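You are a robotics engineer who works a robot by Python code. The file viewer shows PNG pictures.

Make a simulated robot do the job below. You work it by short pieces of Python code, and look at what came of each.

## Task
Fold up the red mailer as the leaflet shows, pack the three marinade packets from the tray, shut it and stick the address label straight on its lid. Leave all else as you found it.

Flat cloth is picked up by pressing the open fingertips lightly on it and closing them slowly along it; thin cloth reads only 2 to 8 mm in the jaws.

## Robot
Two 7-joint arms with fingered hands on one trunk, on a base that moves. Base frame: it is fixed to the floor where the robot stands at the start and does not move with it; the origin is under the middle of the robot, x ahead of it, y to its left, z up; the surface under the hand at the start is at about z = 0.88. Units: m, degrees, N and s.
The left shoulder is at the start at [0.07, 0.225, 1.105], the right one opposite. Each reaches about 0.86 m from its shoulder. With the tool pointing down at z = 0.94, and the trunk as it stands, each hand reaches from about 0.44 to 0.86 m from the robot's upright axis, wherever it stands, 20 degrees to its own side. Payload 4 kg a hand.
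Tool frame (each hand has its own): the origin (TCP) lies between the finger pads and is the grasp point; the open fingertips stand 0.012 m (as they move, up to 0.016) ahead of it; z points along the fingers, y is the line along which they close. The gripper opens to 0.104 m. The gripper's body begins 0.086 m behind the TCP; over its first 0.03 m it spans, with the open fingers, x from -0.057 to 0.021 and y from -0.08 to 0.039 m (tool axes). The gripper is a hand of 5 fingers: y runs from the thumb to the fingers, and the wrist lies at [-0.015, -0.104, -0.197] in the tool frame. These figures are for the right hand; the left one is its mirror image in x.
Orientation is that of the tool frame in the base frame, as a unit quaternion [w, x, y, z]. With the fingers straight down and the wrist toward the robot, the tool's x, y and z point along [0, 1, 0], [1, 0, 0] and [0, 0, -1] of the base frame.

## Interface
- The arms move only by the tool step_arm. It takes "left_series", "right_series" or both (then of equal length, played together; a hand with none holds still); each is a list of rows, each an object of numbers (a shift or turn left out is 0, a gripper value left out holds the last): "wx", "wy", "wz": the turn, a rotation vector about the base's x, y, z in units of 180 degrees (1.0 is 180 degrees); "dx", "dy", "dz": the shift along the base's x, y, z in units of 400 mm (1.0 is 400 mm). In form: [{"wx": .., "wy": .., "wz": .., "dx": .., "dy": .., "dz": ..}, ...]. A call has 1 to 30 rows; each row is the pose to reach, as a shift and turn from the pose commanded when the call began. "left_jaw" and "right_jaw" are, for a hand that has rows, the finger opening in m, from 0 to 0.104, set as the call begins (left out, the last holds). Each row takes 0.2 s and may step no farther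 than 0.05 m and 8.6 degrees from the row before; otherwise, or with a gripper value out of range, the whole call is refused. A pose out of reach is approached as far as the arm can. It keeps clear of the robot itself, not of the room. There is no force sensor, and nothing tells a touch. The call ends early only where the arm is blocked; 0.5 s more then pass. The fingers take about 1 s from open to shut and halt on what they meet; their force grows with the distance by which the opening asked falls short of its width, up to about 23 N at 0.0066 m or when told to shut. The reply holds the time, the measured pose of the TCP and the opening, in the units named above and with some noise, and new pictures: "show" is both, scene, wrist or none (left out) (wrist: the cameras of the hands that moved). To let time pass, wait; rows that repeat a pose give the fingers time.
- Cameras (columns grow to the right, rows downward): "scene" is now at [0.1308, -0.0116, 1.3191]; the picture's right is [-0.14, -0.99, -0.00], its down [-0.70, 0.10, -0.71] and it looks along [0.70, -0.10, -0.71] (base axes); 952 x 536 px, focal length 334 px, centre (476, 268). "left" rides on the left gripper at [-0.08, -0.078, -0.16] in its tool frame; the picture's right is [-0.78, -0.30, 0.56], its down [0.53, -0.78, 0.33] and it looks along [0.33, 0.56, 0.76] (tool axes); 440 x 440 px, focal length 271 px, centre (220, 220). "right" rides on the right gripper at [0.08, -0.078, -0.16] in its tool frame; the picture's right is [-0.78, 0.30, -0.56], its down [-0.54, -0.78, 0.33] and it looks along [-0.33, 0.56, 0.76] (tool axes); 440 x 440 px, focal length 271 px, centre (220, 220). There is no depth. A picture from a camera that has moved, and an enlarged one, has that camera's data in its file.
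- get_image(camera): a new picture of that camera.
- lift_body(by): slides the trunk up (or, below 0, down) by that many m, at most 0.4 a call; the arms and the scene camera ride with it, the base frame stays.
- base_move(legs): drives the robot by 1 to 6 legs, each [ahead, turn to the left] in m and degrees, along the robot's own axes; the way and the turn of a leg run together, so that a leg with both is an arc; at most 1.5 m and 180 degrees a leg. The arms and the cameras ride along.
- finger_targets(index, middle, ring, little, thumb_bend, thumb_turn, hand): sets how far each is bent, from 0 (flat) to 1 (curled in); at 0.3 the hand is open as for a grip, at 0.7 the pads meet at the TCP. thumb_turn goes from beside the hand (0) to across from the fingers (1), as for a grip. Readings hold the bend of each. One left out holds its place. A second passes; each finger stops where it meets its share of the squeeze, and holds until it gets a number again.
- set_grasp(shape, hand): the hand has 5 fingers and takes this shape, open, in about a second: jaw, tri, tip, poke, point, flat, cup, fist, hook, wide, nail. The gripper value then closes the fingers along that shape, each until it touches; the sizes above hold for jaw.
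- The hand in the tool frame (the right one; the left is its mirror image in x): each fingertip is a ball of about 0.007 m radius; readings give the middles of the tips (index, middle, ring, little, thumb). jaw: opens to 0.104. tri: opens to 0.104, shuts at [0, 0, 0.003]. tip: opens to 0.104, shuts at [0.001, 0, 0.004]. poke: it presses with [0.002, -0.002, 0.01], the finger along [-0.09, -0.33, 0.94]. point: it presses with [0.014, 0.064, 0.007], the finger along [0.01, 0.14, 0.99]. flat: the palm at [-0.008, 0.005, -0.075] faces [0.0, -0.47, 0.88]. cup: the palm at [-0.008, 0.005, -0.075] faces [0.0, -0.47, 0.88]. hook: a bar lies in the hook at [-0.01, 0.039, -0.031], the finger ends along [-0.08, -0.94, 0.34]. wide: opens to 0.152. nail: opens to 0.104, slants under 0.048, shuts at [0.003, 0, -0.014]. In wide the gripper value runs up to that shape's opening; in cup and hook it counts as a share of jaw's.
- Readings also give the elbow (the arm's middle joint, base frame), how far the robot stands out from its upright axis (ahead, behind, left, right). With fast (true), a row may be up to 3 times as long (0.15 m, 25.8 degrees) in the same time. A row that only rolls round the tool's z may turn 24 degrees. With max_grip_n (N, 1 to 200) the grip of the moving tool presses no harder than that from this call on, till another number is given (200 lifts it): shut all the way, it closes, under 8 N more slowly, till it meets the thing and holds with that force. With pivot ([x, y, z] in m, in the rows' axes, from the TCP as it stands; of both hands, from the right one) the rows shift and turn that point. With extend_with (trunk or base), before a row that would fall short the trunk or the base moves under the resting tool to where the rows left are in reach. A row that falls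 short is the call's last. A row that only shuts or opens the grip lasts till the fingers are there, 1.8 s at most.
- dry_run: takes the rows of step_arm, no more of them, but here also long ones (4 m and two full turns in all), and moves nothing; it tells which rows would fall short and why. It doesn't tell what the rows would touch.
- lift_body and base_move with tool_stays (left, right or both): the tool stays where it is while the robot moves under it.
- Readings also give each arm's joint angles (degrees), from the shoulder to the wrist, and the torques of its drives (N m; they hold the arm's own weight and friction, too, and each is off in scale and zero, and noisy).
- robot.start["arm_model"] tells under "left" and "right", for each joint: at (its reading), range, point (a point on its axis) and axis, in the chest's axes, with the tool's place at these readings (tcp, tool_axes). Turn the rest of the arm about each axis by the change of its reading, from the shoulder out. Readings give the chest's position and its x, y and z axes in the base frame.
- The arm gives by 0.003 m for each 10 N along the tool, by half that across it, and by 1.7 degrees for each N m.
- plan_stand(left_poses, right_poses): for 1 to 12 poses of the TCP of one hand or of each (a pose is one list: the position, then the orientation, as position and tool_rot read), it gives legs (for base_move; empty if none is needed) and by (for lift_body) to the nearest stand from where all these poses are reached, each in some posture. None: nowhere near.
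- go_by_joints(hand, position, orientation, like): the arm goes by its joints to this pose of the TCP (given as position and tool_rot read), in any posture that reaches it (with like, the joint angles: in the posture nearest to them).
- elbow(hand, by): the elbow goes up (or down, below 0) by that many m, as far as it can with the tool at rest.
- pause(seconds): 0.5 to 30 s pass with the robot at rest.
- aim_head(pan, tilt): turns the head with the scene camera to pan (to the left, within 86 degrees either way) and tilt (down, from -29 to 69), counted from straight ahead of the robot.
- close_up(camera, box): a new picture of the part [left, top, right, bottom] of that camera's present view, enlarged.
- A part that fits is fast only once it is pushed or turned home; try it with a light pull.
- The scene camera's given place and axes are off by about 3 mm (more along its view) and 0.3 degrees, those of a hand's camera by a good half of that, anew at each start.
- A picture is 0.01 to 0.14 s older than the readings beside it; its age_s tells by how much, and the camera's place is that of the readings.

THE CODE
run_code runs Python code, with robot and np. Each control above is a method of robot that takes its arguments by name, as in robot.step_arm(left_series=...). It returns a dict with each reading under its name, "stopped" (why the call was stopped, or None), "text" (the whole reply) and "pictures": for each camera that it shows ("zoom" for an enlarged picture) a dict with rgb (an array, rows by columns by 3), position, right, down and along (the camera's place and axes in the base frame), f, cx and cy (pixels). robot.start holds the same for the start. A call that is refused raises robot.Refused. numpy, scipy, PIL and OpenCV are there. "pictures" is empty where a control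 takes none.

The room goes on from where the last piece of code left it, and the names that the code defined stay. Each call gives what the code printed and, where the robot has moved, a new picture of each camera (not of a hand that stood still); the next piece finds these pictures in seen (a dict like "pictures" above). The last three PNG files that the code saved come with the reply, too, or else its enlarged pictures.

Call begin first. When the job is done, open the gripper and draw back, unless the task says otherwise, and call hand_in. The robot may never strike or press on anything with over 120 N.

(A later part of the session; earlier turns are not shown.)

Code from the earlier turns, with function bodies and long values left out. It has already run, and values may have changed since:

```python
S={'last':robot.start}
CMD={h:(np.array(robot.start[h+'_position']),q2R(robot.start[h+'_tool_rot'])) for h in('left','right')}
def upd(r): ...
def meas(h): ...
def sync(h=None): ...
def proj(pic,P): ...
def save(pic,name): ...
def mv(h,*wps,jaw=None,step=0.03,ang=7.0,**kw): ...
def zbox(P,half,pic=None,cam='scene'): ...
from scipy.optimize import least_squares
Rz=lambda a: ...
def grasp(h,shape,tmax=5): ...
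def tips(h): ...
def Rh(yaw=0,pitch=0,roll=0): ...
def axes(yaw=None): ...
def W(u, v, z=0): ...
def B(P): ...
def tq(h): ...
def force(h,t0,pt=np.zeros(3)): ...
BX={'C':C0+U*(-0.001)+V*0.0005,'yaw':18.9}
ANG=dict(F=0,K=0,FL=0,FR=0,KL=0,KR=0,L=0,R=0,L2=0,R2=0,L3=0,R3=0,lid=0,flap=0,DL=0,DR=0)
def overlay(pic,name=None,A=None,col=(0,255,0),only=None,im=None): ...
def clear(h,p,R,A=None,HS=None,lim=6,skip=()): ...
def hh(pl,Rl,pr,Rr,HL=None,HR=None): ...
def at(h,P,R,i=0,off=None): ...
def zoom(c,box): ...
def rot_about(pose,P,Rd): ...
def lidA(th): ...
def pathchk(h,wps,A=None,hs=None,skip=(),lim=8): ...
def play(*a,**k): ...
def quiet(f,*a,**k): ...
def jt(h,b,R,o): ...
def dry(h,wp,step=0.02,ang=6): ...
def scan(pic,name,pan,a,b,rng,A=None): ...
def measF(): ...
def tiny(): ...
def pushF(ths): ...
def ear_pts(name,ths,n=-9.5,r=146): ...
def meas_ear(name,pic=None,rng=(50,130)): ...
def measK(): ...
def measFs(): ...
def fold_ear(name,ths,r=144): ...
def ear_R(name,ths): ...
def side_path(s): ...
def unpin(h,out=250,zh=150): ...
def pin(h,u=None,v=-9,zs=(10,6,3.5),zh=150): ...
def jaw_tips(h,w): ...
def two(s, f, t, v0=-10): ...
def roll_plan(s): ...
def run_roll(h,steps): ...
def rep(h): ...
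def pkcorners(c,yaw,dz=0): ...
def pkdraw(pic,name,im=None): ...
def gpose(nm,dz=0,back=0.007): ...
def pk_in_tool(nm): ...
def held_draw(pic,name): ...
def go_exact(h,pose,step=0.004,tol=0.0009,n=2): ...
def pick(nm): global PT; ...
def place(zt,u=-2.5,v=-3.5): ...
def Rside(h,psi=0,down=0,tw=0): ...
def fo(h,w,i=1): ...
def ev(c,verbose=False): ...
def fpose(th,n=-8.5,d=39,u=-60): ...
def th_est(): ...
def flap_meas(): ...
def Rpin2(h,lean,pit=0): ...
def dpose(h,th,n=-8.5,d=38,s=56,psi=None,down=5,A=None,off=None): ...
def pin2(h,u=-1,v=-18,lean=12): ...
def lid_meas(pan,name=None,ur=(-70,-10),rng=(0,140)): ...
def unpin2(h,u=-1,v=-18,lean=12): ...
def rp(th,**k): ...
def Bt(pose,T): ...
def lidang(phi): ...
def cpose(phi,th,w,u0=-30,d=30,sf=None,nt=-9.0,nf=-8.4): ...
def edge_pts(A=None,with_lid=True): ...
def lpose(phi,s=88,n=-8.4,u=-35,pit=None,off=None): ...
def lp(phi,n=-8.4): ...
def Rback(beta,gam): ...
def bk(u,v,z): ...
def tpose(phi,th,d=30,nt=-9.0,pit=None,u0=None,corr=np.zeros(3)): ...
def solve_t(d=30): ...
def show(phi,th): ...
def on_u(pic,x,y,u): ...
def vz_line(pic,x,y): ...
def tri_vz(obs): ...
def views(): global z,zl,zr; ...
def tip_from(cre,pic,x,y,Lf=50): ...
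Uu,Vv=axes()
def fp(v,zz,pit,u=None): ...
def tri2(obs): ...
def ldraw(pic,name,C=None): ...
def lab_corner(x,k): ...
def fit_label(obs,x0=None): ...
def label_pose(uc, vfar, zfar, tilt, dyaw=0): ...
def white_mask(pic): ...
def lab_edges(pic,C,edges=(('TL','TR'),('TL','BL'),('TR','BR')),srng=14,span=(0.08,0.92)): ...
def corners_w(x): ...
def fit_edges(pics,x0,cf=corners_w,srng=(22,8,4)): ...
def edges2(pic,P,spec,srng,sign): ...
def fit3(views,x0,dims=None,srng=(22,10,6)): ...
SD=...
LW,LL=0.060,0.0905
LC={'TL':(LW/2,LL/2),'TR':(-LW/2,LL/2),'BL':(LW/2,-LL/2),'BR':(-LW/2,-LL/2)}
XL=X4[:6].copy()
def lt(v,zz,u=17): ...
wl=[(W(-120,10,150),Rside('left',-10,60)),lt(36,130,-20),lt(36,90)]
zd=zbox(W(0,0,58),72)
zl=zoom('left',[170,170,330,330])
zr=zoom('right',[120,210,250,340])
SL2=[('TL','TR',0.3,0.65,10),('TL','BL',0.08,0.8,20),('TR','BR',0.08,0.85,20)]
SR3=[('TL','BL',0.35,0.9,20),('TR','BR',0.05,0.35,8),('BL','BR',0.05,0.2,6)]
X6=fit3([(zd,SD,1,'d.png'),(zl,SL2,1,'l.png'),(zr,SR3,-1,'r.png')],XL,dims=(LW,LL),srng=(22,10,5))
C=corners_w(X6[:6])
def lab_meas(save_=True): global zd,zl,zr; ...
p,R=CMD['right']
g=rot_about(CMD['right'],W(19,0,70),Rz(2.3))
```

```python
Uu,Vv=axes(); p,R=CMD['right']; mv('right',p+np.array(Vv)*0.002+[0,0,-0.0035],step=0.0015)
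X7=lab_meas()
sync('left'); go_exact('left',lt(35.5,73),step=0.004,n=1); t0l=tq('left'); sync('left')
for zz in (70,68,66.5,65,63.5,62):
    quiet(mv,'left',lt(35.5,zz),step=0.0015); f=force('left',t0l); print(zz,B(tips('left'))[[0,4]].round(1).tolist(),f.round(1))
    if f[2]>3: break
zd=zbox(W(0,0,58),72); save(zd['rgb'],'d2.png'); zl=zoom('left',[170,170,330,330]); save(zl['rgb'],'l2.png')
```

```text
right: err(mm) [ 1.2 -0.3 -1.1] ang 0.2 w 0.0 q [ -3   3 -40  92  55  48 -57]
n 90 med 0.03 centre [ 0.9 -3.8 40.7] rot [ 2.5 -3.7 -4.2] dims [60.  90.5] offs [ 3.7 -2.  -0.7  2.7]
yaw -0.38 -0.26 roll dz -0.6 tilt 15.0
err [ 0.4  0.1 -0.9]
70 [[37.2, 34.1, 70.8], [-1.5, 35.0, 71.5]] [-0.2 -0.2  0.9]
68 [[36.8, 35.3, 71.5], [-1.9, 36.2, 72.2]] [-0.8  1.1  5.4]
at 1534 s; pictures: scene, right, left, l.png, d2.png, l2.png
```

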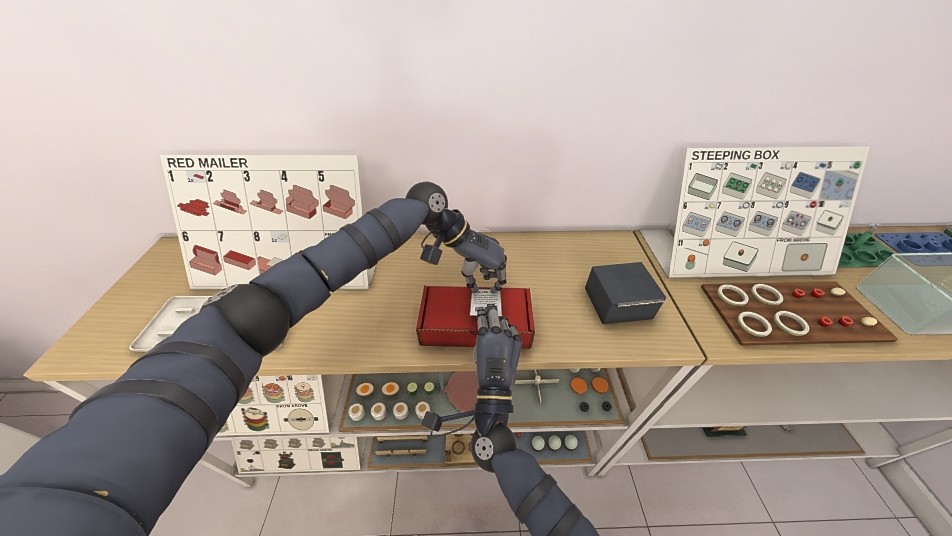

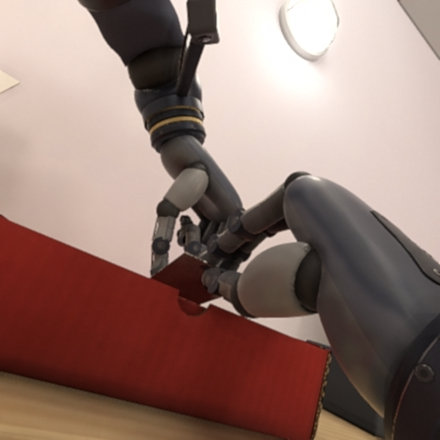

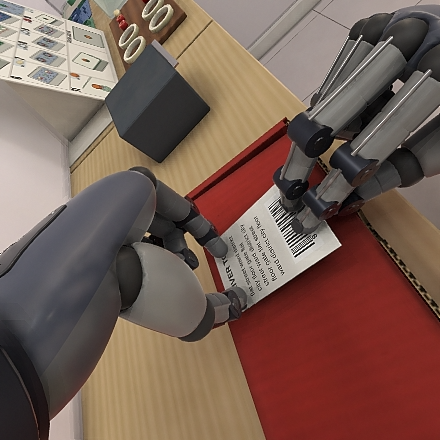

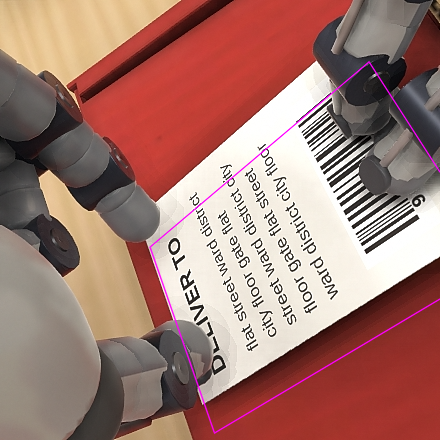

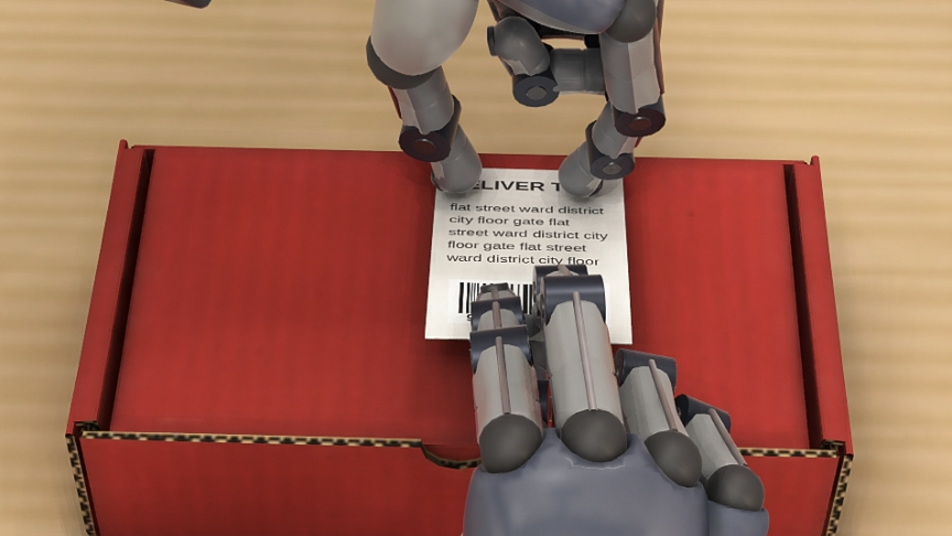

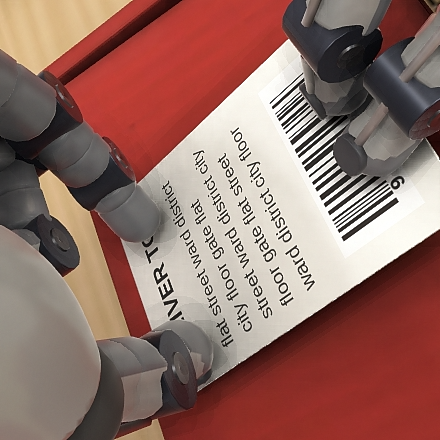

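```python
print(B(tips('right'))[[0,1,4]])
p,R=CMD['right']; t0=tq('right')
play(R=[(p+[0,0,0.001],R)]*4,rj=0.010,max_grip_n=200); print(B(tips('right'))[[0,1,4]],force('right',t0).round(1),force('left',t0l).round(1))
zl=zoom('left',[170,150,350,330]); save(zl['rgb'],'l0.png')
mv('left',lt(35.5,66.8),step=0.001)
p,R=CMD['right']; V_=np.array(Vv)
for dv in (0.006,0.012,0.018,0.026):
    quiet(mv,'right',p-V_*dv,step=0.002); print(B(tips('right'))[[4]],force('right',t0).round(1),force('left',t0l).round(1))
mv('right',p-V_*0.05+[0,0,0.02],step=0.008)
zd=zbox(W(0,0,58),72); save(zd['rgb'],'d.png'); zl=zoom('left',[170,150,350,330]); save(zl['rgb'],'l.png')
```

```text
[[ 12.1 -31.2  83.6]
 [ 28.5 -28.2  84.7]
 [ 18.9 -33.   73.3]]
right: err(mm) [ 0.4 -1.2  2.1] ang 0.3 w 0.0136 q [ -3   3 -39  93  55  48 -57]
[[ 13.4 -29.1  95.1]
 [ 29.5 -28.8  93. ]
 [ 19.9 -37.   72.7]] [ 1.2 -0.3  3.9] [ 0.1 -0.2  4. ]
left: err(mm) [-1.6 -0.7  2.8] ang 0.4 w 0.0291 q [ 66  12 -66  61  90 -70 -53]
[[ 18.6 -40.8  68.3]] [2.3 0.4 2.9] [ 0.5 -0.3  3.4]
[[ 17.9 -48.8  67.3]] [2.1 0.2 0.9] [ 0.5 -1.4  3.1]
[[ 19.  -54.9  66. ]] [2.  0.2 0.6] [-0.  -0.4 -0.2]
[[ 19.6 -63.7  67. ]] [2.5 0.3 0.5] [-0.1  0.2  0.9]
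right: err(mm) [ 0.4  0.4 -0.9] ang 0.3 w 0.0109 q [-10   5 -42 102  55  48 -62]
at 1541 s; pictures: scene, right, left, l0.png, d.png, l.png
```

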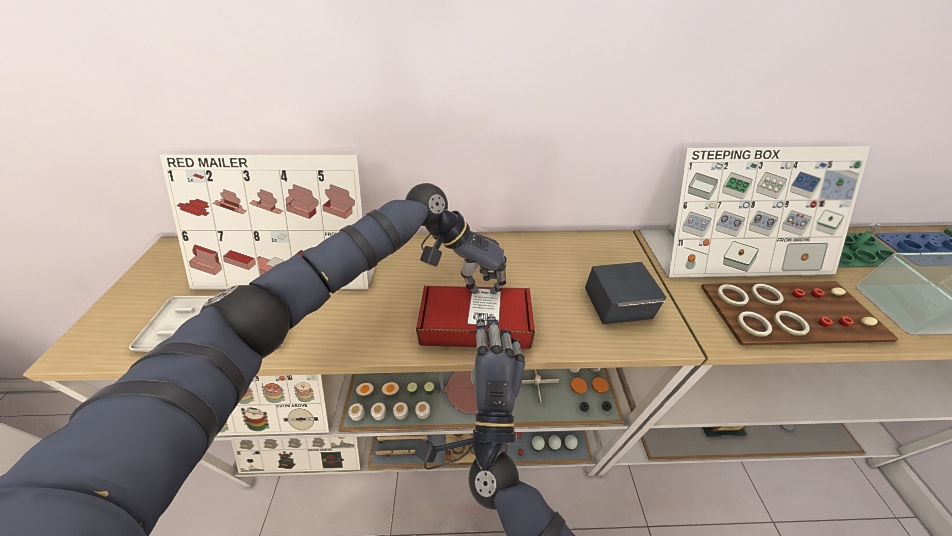

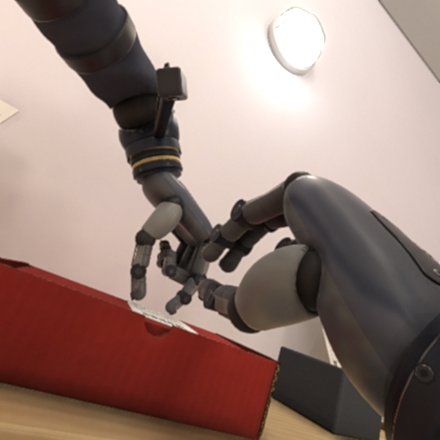

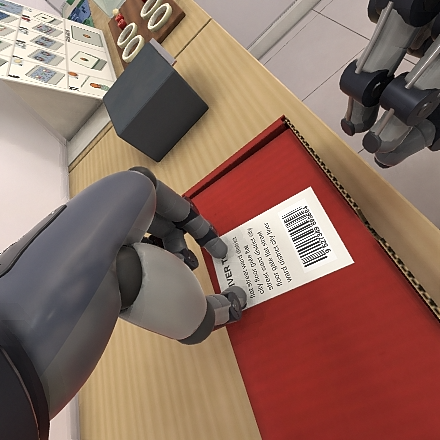

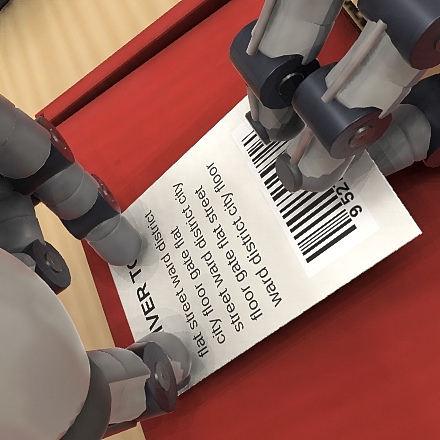

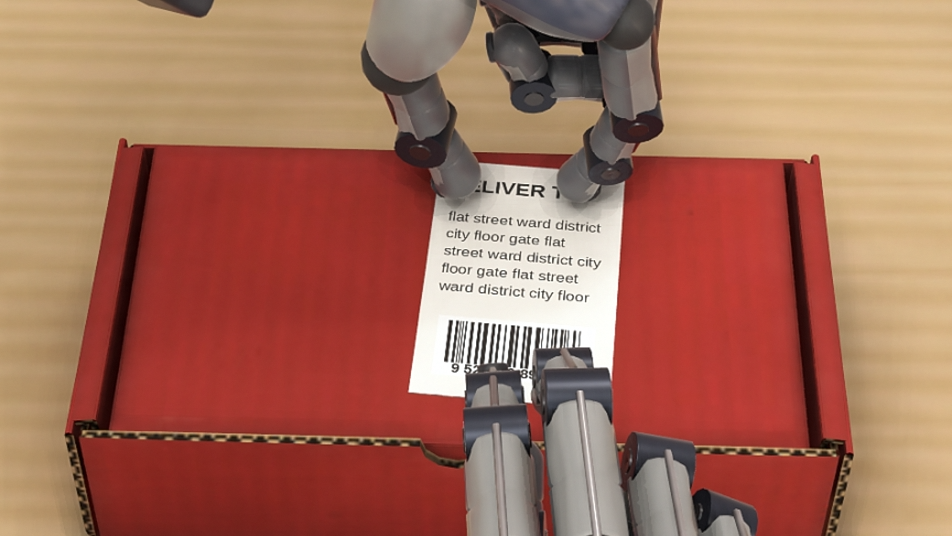

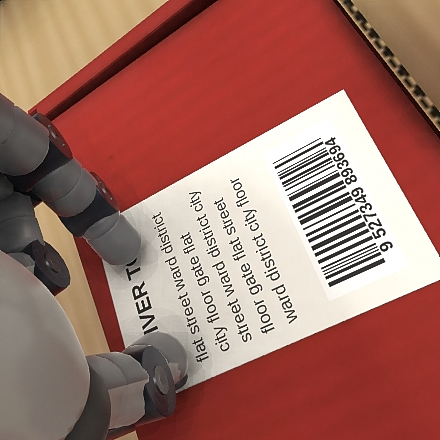

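```python
def lidz(v): return 57.5-(56-v)*0.035
def flatC(x):
    R=Rz(x[2]); out={}
    for k in LC:
        q=R.apply([-LC[k][0]*1000,LC[k][1]*1000,0]); u,v=x[0]+q[0],x[1]+q[1]; out[k]=W(u,v,lidz(v)+0.3)
    return out
def fit_flat(pic,spec,x0,name=None,srng=(16,8,4)):
    x=np.array(x0,float)
    for sr in srng:
        P={k:np.array(proj(pic,v)) for k,v in flatC(x).items()}; es=edges2(pic,P,spec,sr,1)
        def f(x):
            P={k:np.array(proj(pic,v)) for k,v in flatC(x).items()}; r=[]
            for (a,b_),p in es:
                t=P[b_]-P[a]; t/=np.linalg.norm(t); r.append((p-P[a])[0]*t[1]-(p-P[a])[1]*t[0])
            return np.array(r)
        s=least_squares(f,x,loss='soft_l1'); x=s.x
    print('label u,v,yaw',x.round(2),'n',len(s.fun),'med px',np.median(np.abs(s.fun)).round(2))
    if name: C=flatC(x); ldraw(pic,name,[C[k] for k in ('TL','TR','BR','BL')])
    return x
SF=[('TL','TR',0.35,0.6,8),('TL','BL',0.25,0.95,20),('TR','BR',0.25,0.75,20),('BL','BR',0.03,0.22,8)]
xf=fit_flat(zd,SF,[14,4,-4],'d.png')
xl=fit_flat(zl,[('TL','BL',0.25,0.9,20),('TR','BR',0.25,0.95,20),('BL','BR',0.1,0.9,20)],xf,'l.png')
im=overlay(zd,only=['lid','F','L2','R2'],A=dict(ANG,lid=92)); save(im,'o.png')
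print(B(tips('left'))[[0,4]],force('left',t0l).round(1))
```

```text
label u,v,yaw [18.05  3.56 -4.34] n 56 med px 0.26
label u,v,yaw [19.93  2.69 -4.01] n 60 med px 0.88
[[37.2 33.9 66.9]
 [-1.5 34.7 68.7]] [ 0.1 -0.6 -0. ]
at 1541 s; pictures: d.png, l.png, o.png
```

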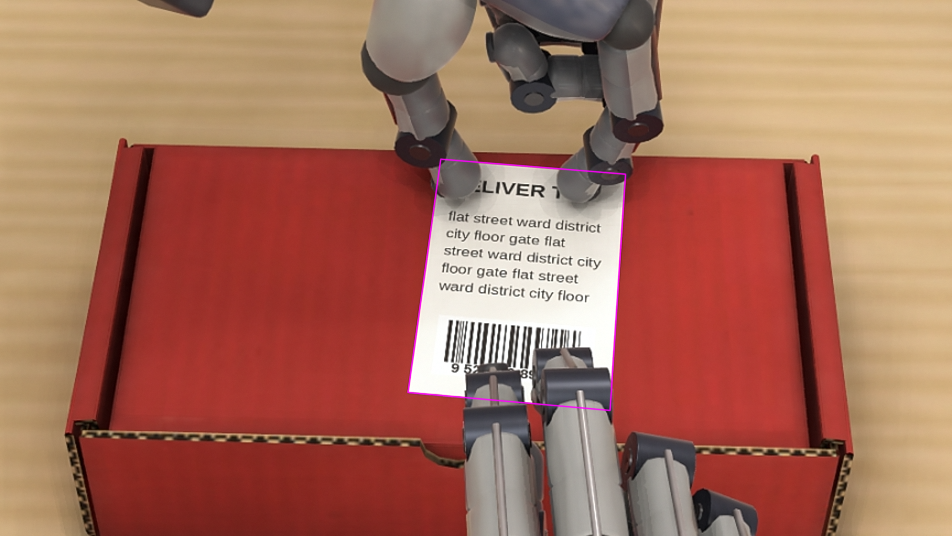

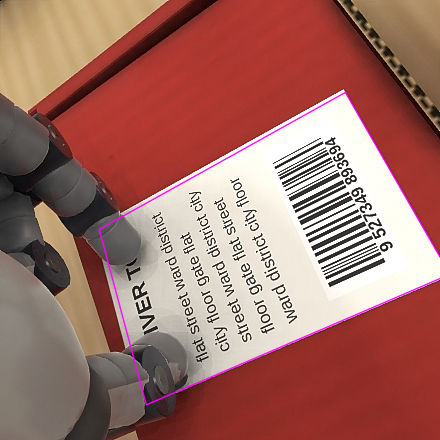

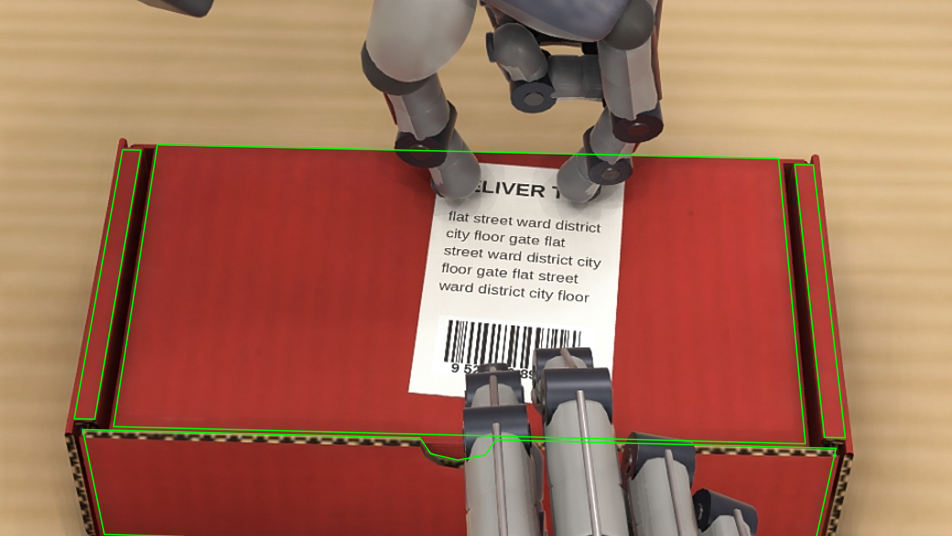

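```python
def tqavg(h,n=4):
    T=[]
    for i in range(n):
        upd(robot.get_image(camera=h)) if False else upd(robot.pause(seconds=0.5)); T.append(tq(h))
    return np.mean(T,0)
def favg(h,t0,n=3,pt=np.zeros(3)):
    F=[]
    for i in range(n): upd(robot.pause(seconds=0.5)); F.append(force(h,t0,pt))
    return np.mean(F,0).round(2)
print(favg('left',t0l))
p,R=CMD['left']; quiet(mv,'left',p+[0,0,-0.0007],step=0.001); print(favg('left',t0l),B(tips('left'))[[0,4]])
g=rot_about(CMD['left'],W(18,3.5,58),Rz(4.2)); quiet(mv,'left',(g[0]-V_*0.002,g[1]),step=0.001,ang=0.7); print(favg('left',t0l),B(tips('left'))[[0,4]])
zd=zbox(W(0,0,58),72); xf2=fit_flat(zd,SF,xf,'d.png')
```

```text
[ 0.04 -0.29  0.4 ]
[-0.07 -0.31  0.39] [[37.  34.  66.9]
 [-1.7 34.8 68.7]]
[-0.33 -0.11  0.72] [[34.3 33.7 67.4]
 [-4.3 31.8 69.2]]
label u,v,yaw [17.98  3.61 -4.35] n 56 med px 0.26
at 1548 s; pictures: scene, left, d.png
```

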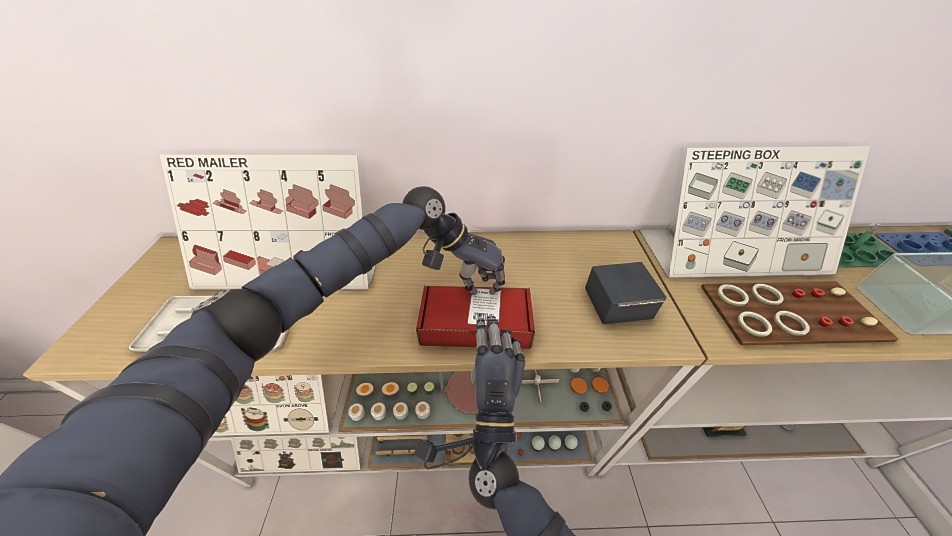

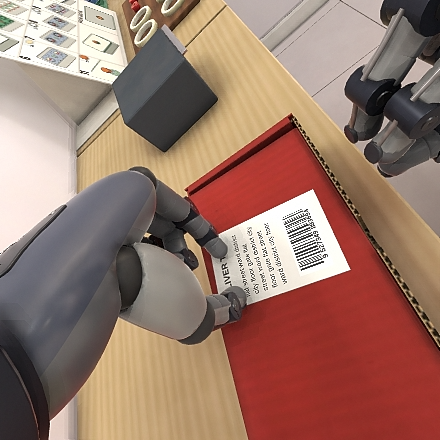

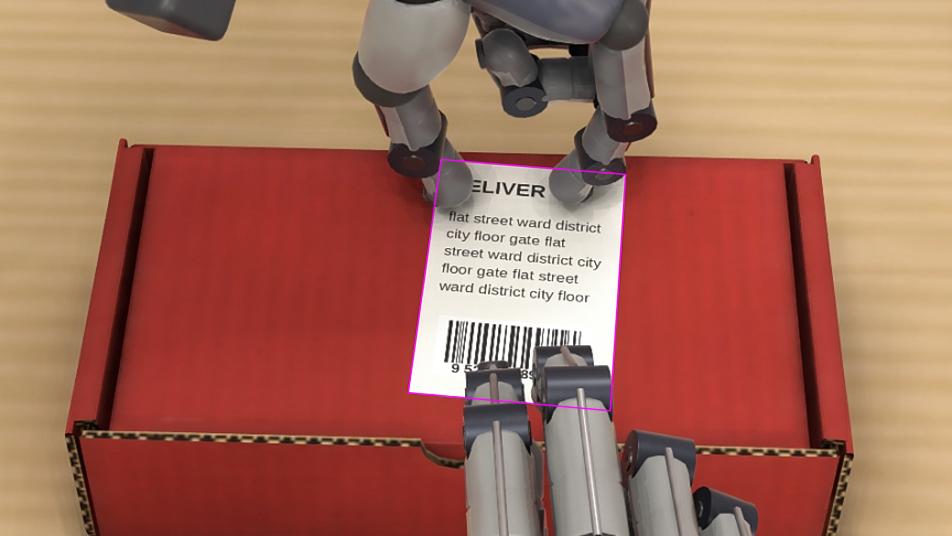

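```python
for i in range(5):
    p,R=CMD['left']; quiet(mv,'left',p+[0,0,-0.0007],step=0.001); f=favg('left',t0l,2); print(f,B(tips('left'))[[0,4]].round(1).tolist())
    if f[2]>1.3: break
p,R=CMD['left']; quiet(mv,'left',p-V_*0.004,step=0.001); print(favg('left',t0l,2),B(tips('left'))[[0,4]].round(1).tolist())
zd=zbox(W(0,0,58),72); xf2=fit_flat(zd,SF,xf,'d.png'); save(overlay(zd,only=['lid','F','L2','R2'],A=dict(ANG,lid=92)),'o.png')
```

```text
[-0.28 -0.09  0.64] [[33.1, 34.5, 65.6], [-5.6, 32.6, 67.4]]
[-0.36 -0.23  0.65] [[33.1, 34.5, 65.6], [-5.6, 32.6, 67.4]]
[ 0.09 -0.12  3.15] [[33.9, 32.5, 66.4], [-4.6, 30.8, 67.7]]
[-0.22 -0.04  3.46] [[33.5, 27.9, 64.7], [-5.5, 25.5, 67.2]]
label u,v,yaw [17.99  3.56 -4.41] n 55 med px 0.34
at 1554 s; pictures: scene, left, d.png, o.png
```

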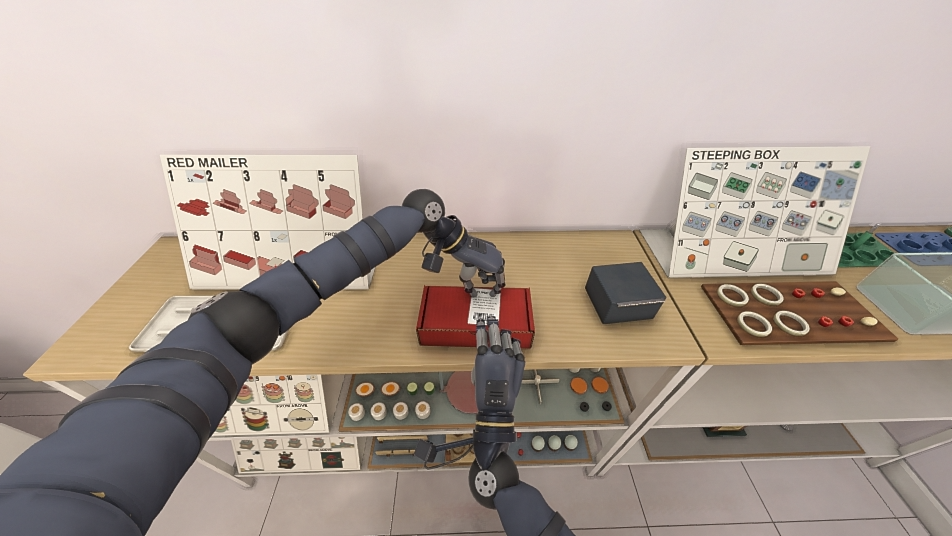

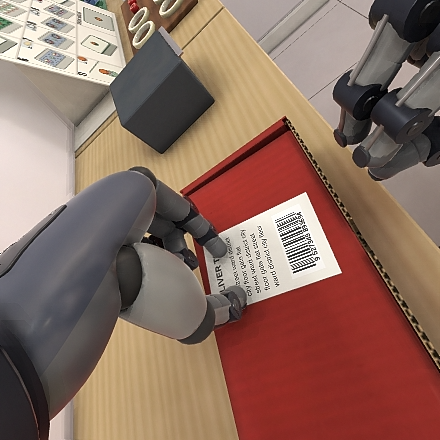

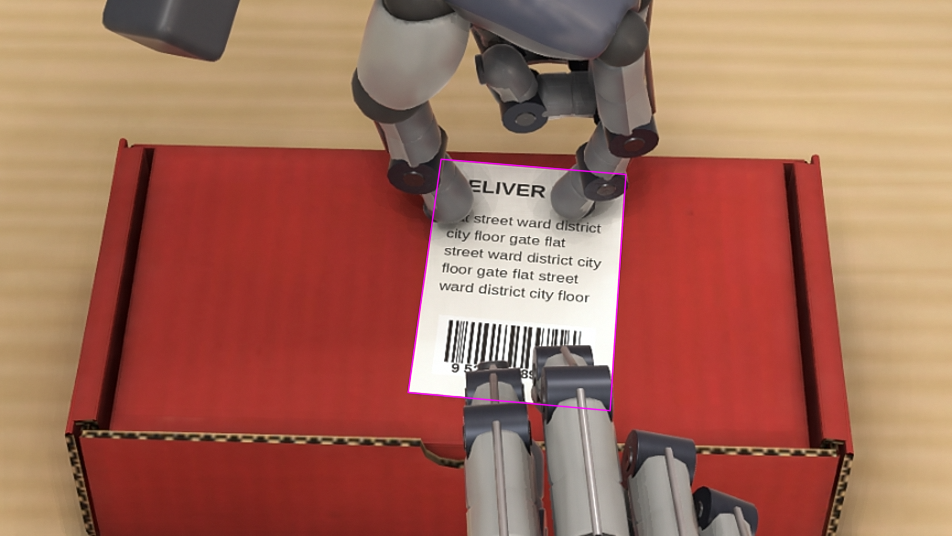

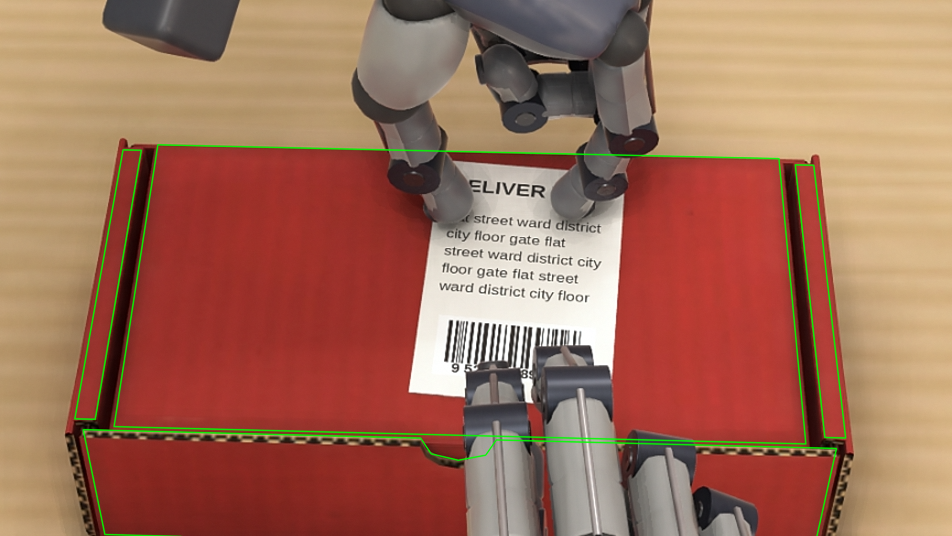

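```python
p,R=CMD['left']; quiet(mv,'left',p+[0,0,0.004],step=0.001); print(favg('left',t0l,2))
sync('right'); p,R=CMD['right']
mv('right',p-V_*0.015+[0,0,0.03],step=0.01,jaw=0.06); r=upd(robot.pause(seconds=1)); sync('right')
FTr=np.array(S['last']['right_fingertips']); oRm=(FTr[0]+FTr[1])/2; print(FTr)
Rd_=Rh(BX['yaw'],-35)
def rt(u,v,zz): return at('right',W(u,v,zz),Rd_,off=oRm)
wr=[rt(16,-45,110),rt(16,-29,72)]
A=dict(ANG,lid=92); print(pathchk('right',wr,A=A),clear('right',*rt(16,-29,62),A=A,lim=12),[hh(*meas('left'),*w) for w in wr]); assert dry('right',wr+[rt(23,-29,60)])
mv('right',wr[0],step=0.015); sync('right'); go_exact('right',wr[1],step=0.008); sync('right'); print(B(tips('right'))[[0,1,4]])
zl=zoom('left',[170,130,370,330]); save(zl['rgb'],'l.png')
```

```text
[-0.4   0.01  0.79]
right: err(mm) [ 1.5 -0.7  0.6] ang 0.1 w 0.0588 q [-14   4 -41 109  56  44 -68]
[[ 0.0084  0.0372  0.0038]
 [-0.008   0.0362  0.0039]
 [-0.0258 -0.0065 -0.0558]
 [-0.0363 -0.01   -0.0607]
 [ 0.0002 -0.0381  0.0027]]
right path {}
{} {'lid': ('mid3', 0.2)} [(50.0, 'palm', 'mid2'), (41.4, 'th3', 'idx3')]
every row is in reach
right: err(mm) [-1.5  0.4 -1.1] ang 0.3 w 0.0589 q [  -4   -3  -40  122  132   62 -142]
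err [ 0.7  0.6 -0.2]
[[  7.1 -28.   72.2]
 [ 23.5 -28.7  71.4]
 [ 15.4 -90.3  29.8]]
at 1563 s; pictures: scene, right, left, l.png
```

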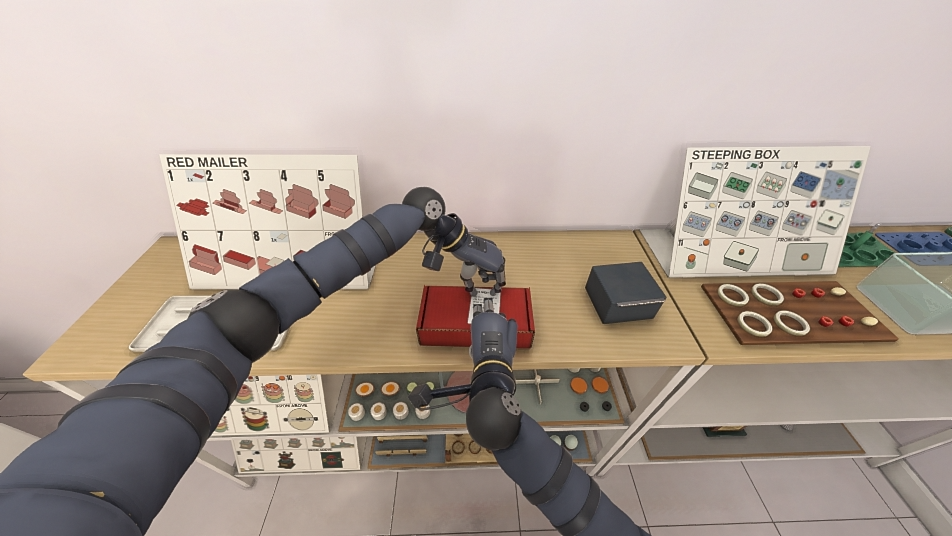

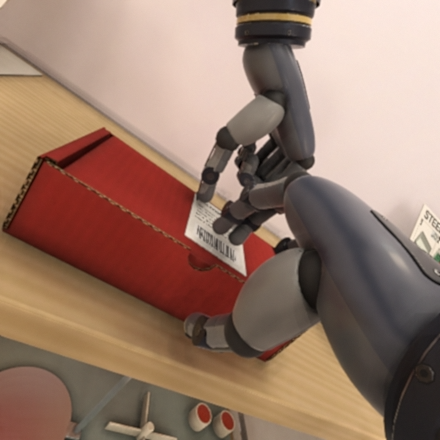

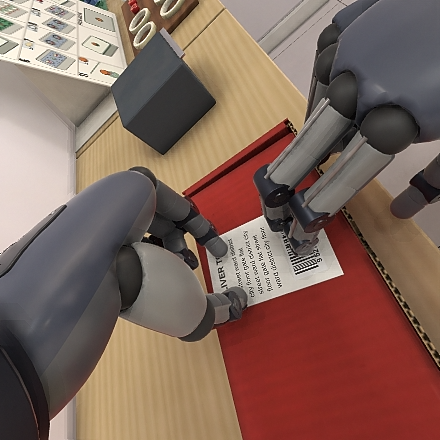

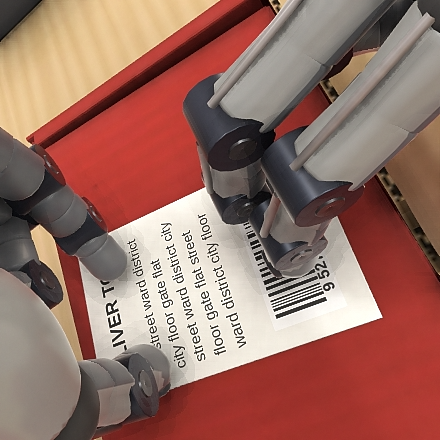

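```python
SFL=[('TL','BL',0.3,0.95,20),('BL','BR',0.03,0.45,12),('TR','BR',0.15,0.45,10),('TL','TR',0.35,0.65,8)]
zl=zoom('left',[170,130,370,330]); xa=fit_flat(zl,SFL,xl,'l0.png')
quiet(mv,'right',rt(16,-29,68),step=0.001); t0=tqavg('right',3)
for zz in np.arange(67,57,-0.8):
    quiet(mv,'right',rt(16,-29,zz),step=0.001); f=favg('right',t0,2,oRm); print(round(zz,1),f,B(tips('right'))[[0,1]].round(1).tolist())
    if f[2]>1.4: break
zc=zz
quiet(mv,'right',rt(21,-29,zc),step=0.001); print(favg('right',t0,3,oRm),B(tips('right'))[[0,1]].round(1).tolist())
zl=zoom('left',[170,130,370,330]); xb=fit_flat(zl,SFL,xa,'l.png')
zd=zbox(W(0,0,58),72); save(overlay(zd,only=['lid','F','L2','R2'],A=dict(ANG,lid=92)),'o.png')
```

```text
label u,v,yaw [20.31  4.25 -4.75] n 42 med px 0.61
67.0 [ 0.6   0.08 -0.16] [[7.3, -29.4, 66.7], [23.7, -30.2, 66.1]]
66.2 [ 1.08  0.14 -0.29] [[8.1, -29.6, 66.2], [24.5, -30.4, 65.7]]
65.4 [ 0.6   0.21 -0.04] [[10.1, -30.4, 64.5], [26.5, -31.2, 64.0]]
64.6 [ 1.22  0.2  -0.37] [[9.0, -28.8, 63.6], [25.4, -29.6, 63.0]]
63.8 [ 0.79  0.05 -0.3 ] [[7.3, -30.1, 63.2], [23.6, -30.9, 62.6]]
63.0 [ 0.87  0.11 -0.36] [[8.8, -28.3, 63.0], [25.2, -29.1, 62.4]]
62.2 [0.29 0.17 1.88] [[8.7, -29.6, 62.8], [26.6, -28.2, 63.8]]
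[-0.14  0.4   2.13] [[13.3, -29.6, 62.4], [30.3, -28.5, 62.9]]
label u,v,yaw [20.22  4.14 -4.76] n 42 med px 0.6
at 1580 s; pictures: scene, right, l0.png, l.png, o.png
```

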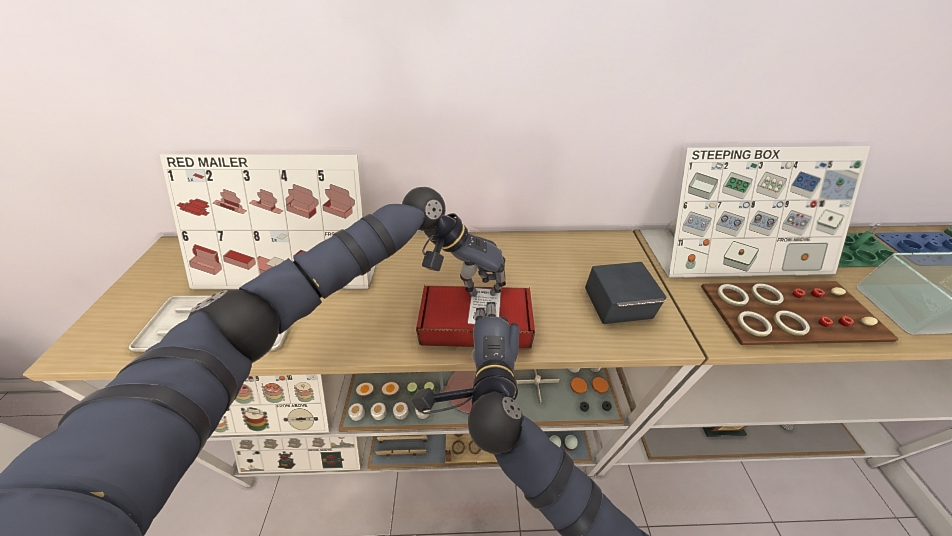

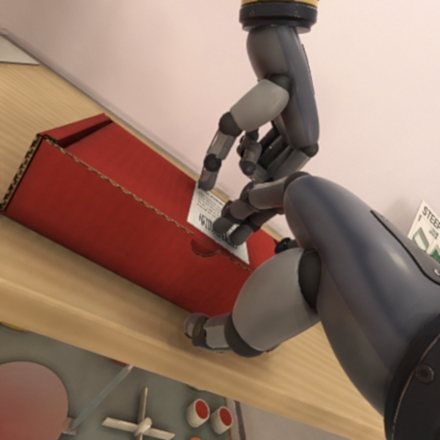

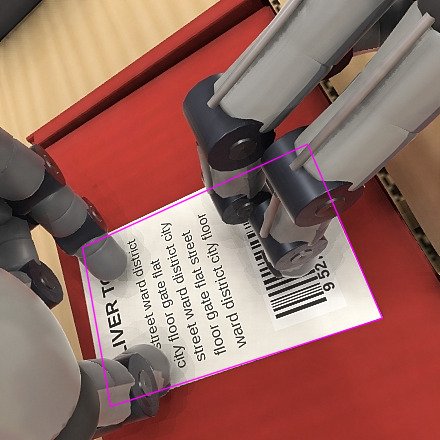

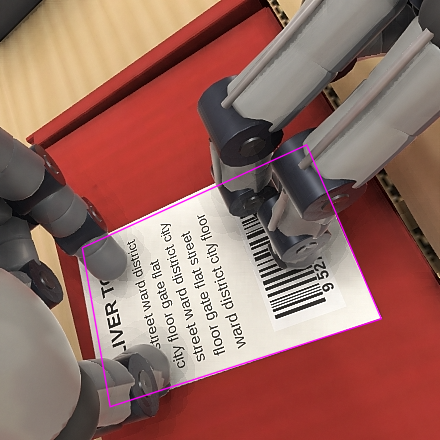

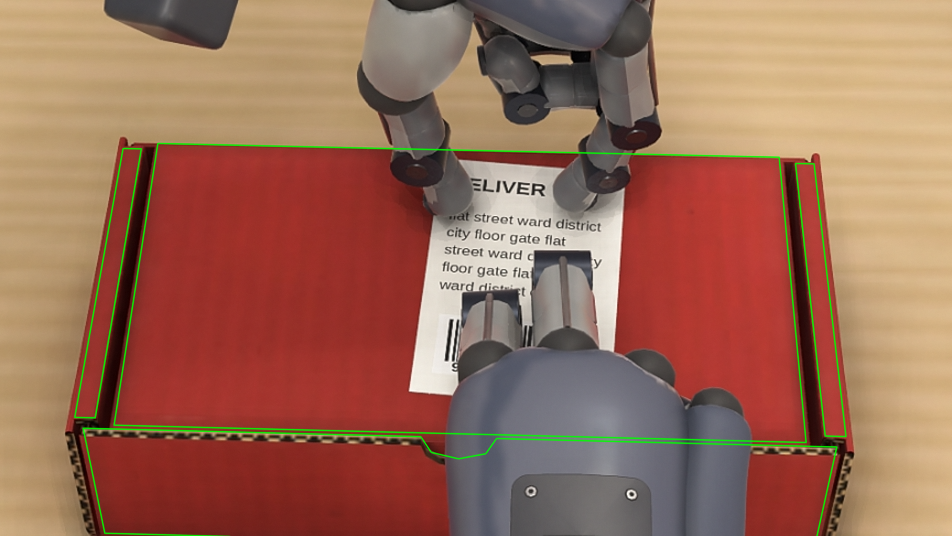

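```python
quiet(mv,'right',rt(21,-29,72),step=0.003); mv('right',rt(16,-60,125),step=0.015)
grasp('right','point'); r=upd(robot.pause(seconds=1)); sync('right'); FTr=np.array(S['last']['right_fingertips']); print((FTr*1000).round(1))
oI=FTr[0]; Rd_=Rh(BX['yaw'],-45)
def rt(u,v,zz): return at('right',W(u,v,zz),Rd_,off=oI)
wr=[rt(14,-45,105),rt(14,-31,70)]
A=dict(ANG,lid=92); print(pathchk('right',wr,A=A),clear('right',*rt(14,-31,62),A=A,lim=15),[hh(*meas('left'),*w) for w in wr]); assert dry('right',wr+[rt(23,-31,60)])
mv('right',wr[0],step=0.015); sync('right'); go_exact('right',wr[1],step=0.008); sync('right'); print(B(tips('right')))
zl=zoom('left',[170,110,400,340]); save(zl['rgb'],'l.png')
```

```text
right: err(mm) [-1.1 -0.5 -0.6] ang 0.4 w 0.0602 q [   7    8  -52  126  134   77 -132]
[[ 13.9  62.7   0.2]
 [-10.3  -7.  -57.2]
 [-25.  -10.2 -62. ]
 [-37.  -10.6 -66.9]
 [ 16.5  30.5 -27.9]]
right path {}
{} {'F': ('th3', 7.7), 'lid': ('idx3', 0.6), 'flap': ('idx2', 10.4)} [(54.6, 'th1', 'idx3'), (45.6, 'th3', 'idx3')]
every row is in reach
right: err(mm) [ 1.   0.7 -0.3] ang 0.3 w 0.0 q [   2   15  -54  118  119   64 -113]
err [0.9 0.1 0.3]
[[  13.6  -30.4   70.5]
 [  38.3 -120.1   61.4]
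 [  53.  -125.7   62.5]
 [  65.  -129.4   65.7]
 [  11.2  -73.    67.4]]
at 1590 s; pictures: scene, right, l.png
```

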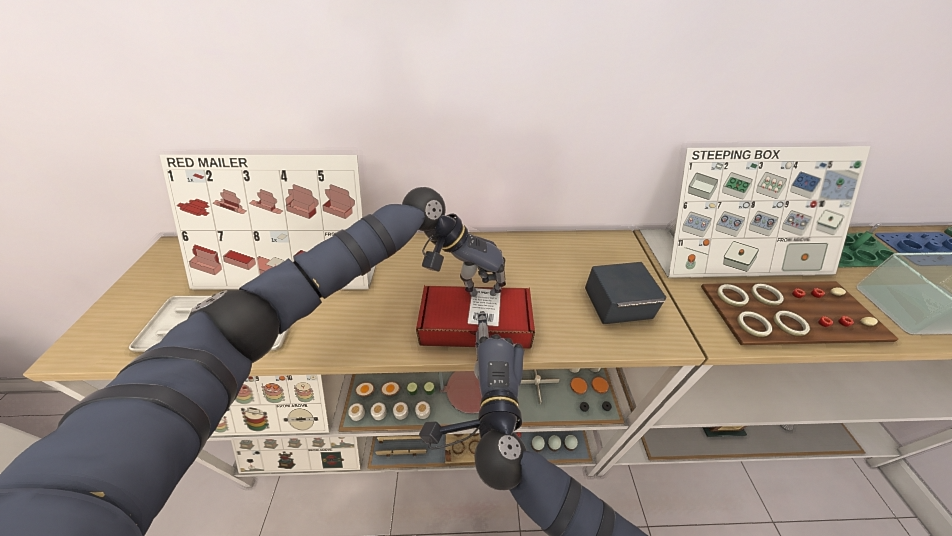

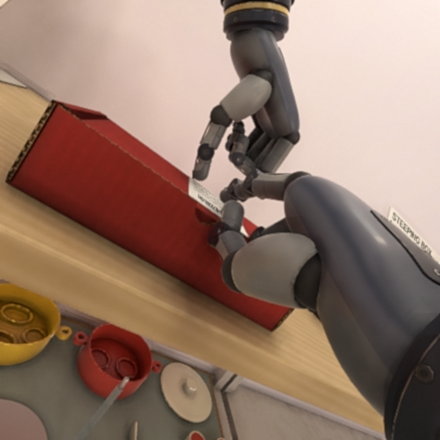

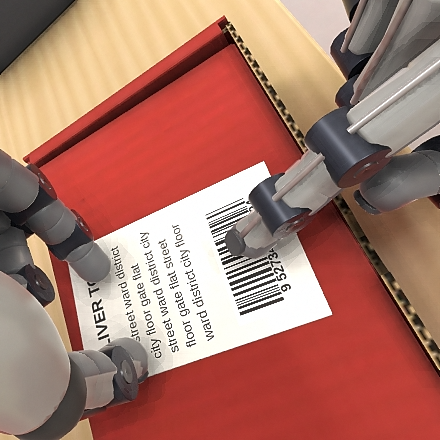

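```python
SFL=[('TL','BL',0.3,0.95,20),('BL','BR',0.03,0.35,12),('TR','BR',0.2,0.9,16),('BL','BR',0.8,0.95,6)]
xa=fit_flat(zl,SFL,xl)
quiet(mv,'right',rt(14,-31,66),step=0.001); t0=tqavg('right',3)
for zz in np.arange(64.5,55,-0.8):
    quiet(mv,'right',rt(14,-31,zz),step=0.001); f=favg('right',t0,2,oI); print(round(zz,1),f,B(tips('right'))[0].round(1).tolist())
    if f[2]>1.3: break
zc=zz
for u in (17,20):
    quiet(mv,'right',rt(u,-31,zc),step=0.001); print(u,favg('right',t0,3,oI),B(tips('right'))[0].round(1).tolist())
    zl=zoom('left',[170,110,400,340]); xb=fit_flat(zl,SFL,xa,'l.png')
zd=zbox(W(0,0,58),72); save(overlay(zd,only=['lid','F','L2','R2'],A=dict(ANG,lid=92)),'o.png')
```

```text
label u,v,yaw [20.23  4.4  -4.27] n 50 med px 0.63
64.5 [ 0.2   0.07 -0.1 ] [14.2, -32.0, 67.0]
63.7 [ 0.47  0.28 -0.21] [13.9, -31.9, 65.1]
62.9 [ 0.75  0.23 -0.08] [13.9, -31.9, 65.1]
62.1 [ 0.97  0.17 -0.14] [15.0, -31.1, 62.2]
61.3 [ 0.18  0.12 -0.04] [15.0, -31.1, 62.2]
60.5 [ 0.67  0.29 -0.22] [14.6, -32.1, 62.7]
59.7 [0.74 0.19 0.12] [15.3, -31.5, 60.0]
58.9 [-0.31  0.21  0.62] [16.1, -31.9, 60.5]
58.1 [-0.13  0.22  0.99] [14.9, -31.3, 59.5]
57.3 [ 0.18 -0.01  1.69] [13.6, -34.2, 60.5]
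17 [0.04 0.88 2.3 ] [16.8, -31.1, 60.6]
label u,v,yaw [20.23  4.37 -4.14] n 51 med px 0.63
20 [-0.18  1.05  2.48] [20.6, -32.9, 59.8]
label u,v,yaw [19.41  2.69 -4.12] n 50 med px 0.66
at 1613 s; pictures: scene, right, l.png, o.png
```

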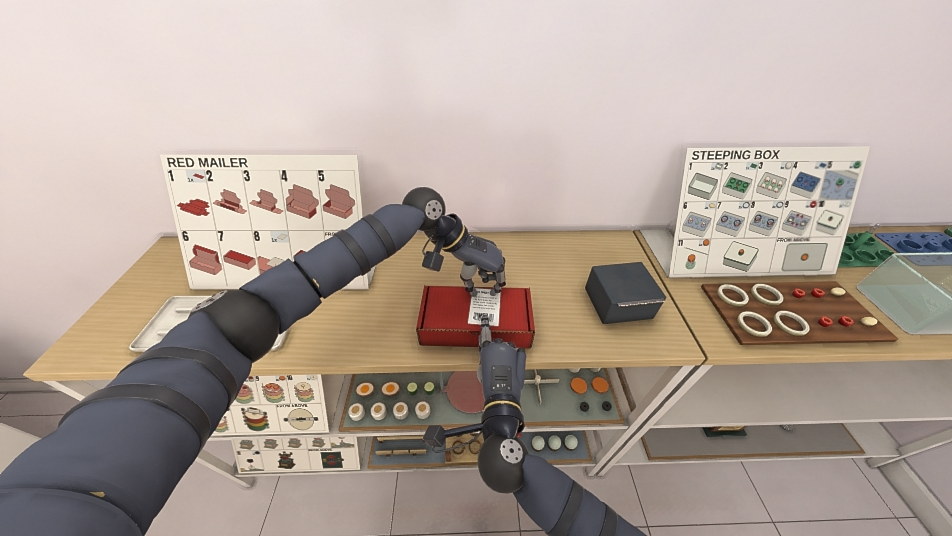

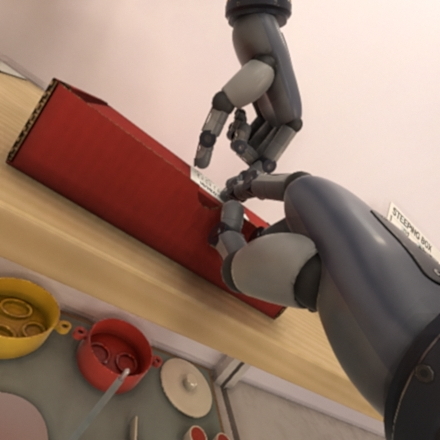

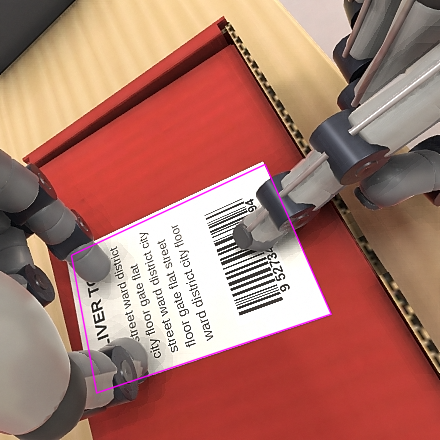

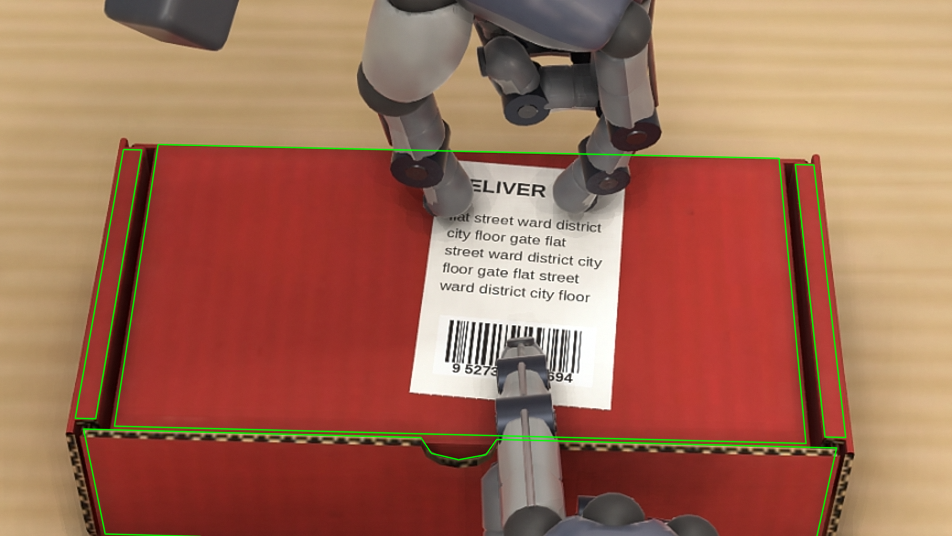

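```python
quiet(mv,'right',rt(20,-33,70),step=0.003); mv('right',rt(60,-90,110),rt(190,-110,120),step=0.015)
sync('left'); p,R=CMD['left']; mv('left',(p+[0,0,0.04],R),step=0.01)
grasp('left','poke'); r=upd(robot.pause(seconds=1)); sync('left'); FTl=np.array(S['last']['left_fingertips']); print((FTl*1000).round(1))
oP=FTl[0]; Rn=Rh(BX['yaw']-90,-8)
def ln(u,v,zz): return at('left',W(u,v,zz),Rn,off=oP)
wl=[ln(-30,-33,95),ln(-30,-33,69)]
A=dict(ANG,lid=92); print(pathchk('left',wl,A=A),clear('left',*ln(-30,-33,62),A=A,lim=15),[hh(*w,*meas('right')) for w in wl]); assert dry('left',wl+[ln(-10,-33,60)])
mv('left',wl[0],step=0.015); sync('left'); go_exact('left',wl[1],step=0.008); sync('left')
zd=zbox(W(0,0,58),72); SF2=[('TL','TR',0.1,0.9,20),('TL','BL',0.05,0.35,10),('TR','BR',0.05,0.95,20),('BL','BR',0.35,0.95,16)]; xs=fit_flat(zd,SF2,xf,'d.png')
zl=zoom('left',[170,190,290,310]); save(zl['rgb'],'l.png')
```

```text
right: err(mm) [ 0.3 -1.   1.4] ang 0.1 w 0.0961 q [-18  51 -40 139 120  60 -93]
left: err(mm) [-0.2  0.4  0.6] ang 0.2 w 0.025 q [ 69  16 -66  69  89 -71 -43]
[[ -2.2   0.9   2.8]
 [  8.8  -3.4 -46.7]
 [ 25.2  -6.8 -55. ]
 [ 36.9  -8.8 -60.1]
 [ -6.4  -3.4 -40.5]]
left path {'lid': ('idx3', 7.7)}
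{'lid': ('idx3', 7.7)} {'lid': ('idx3', 0.7), 'flap': ('idx3', 13.4)} [(200.1, 'mid1', 'idx3'), (199.7, 'idx1', 'idx3')]
every row is in reach
left: err(mm) [ 1.   2.1 -0.8] ang 0.5 w 0.0001 q [ 59  30 -61  87  94 -68 -47]
err [-0.4 -0.5 -0.1]
label u,v,yaw [18.01  3.61 -4.33] n 55 med px 0.16
at 1627 s; pictures: scene, right, left, d.png, l.png
```

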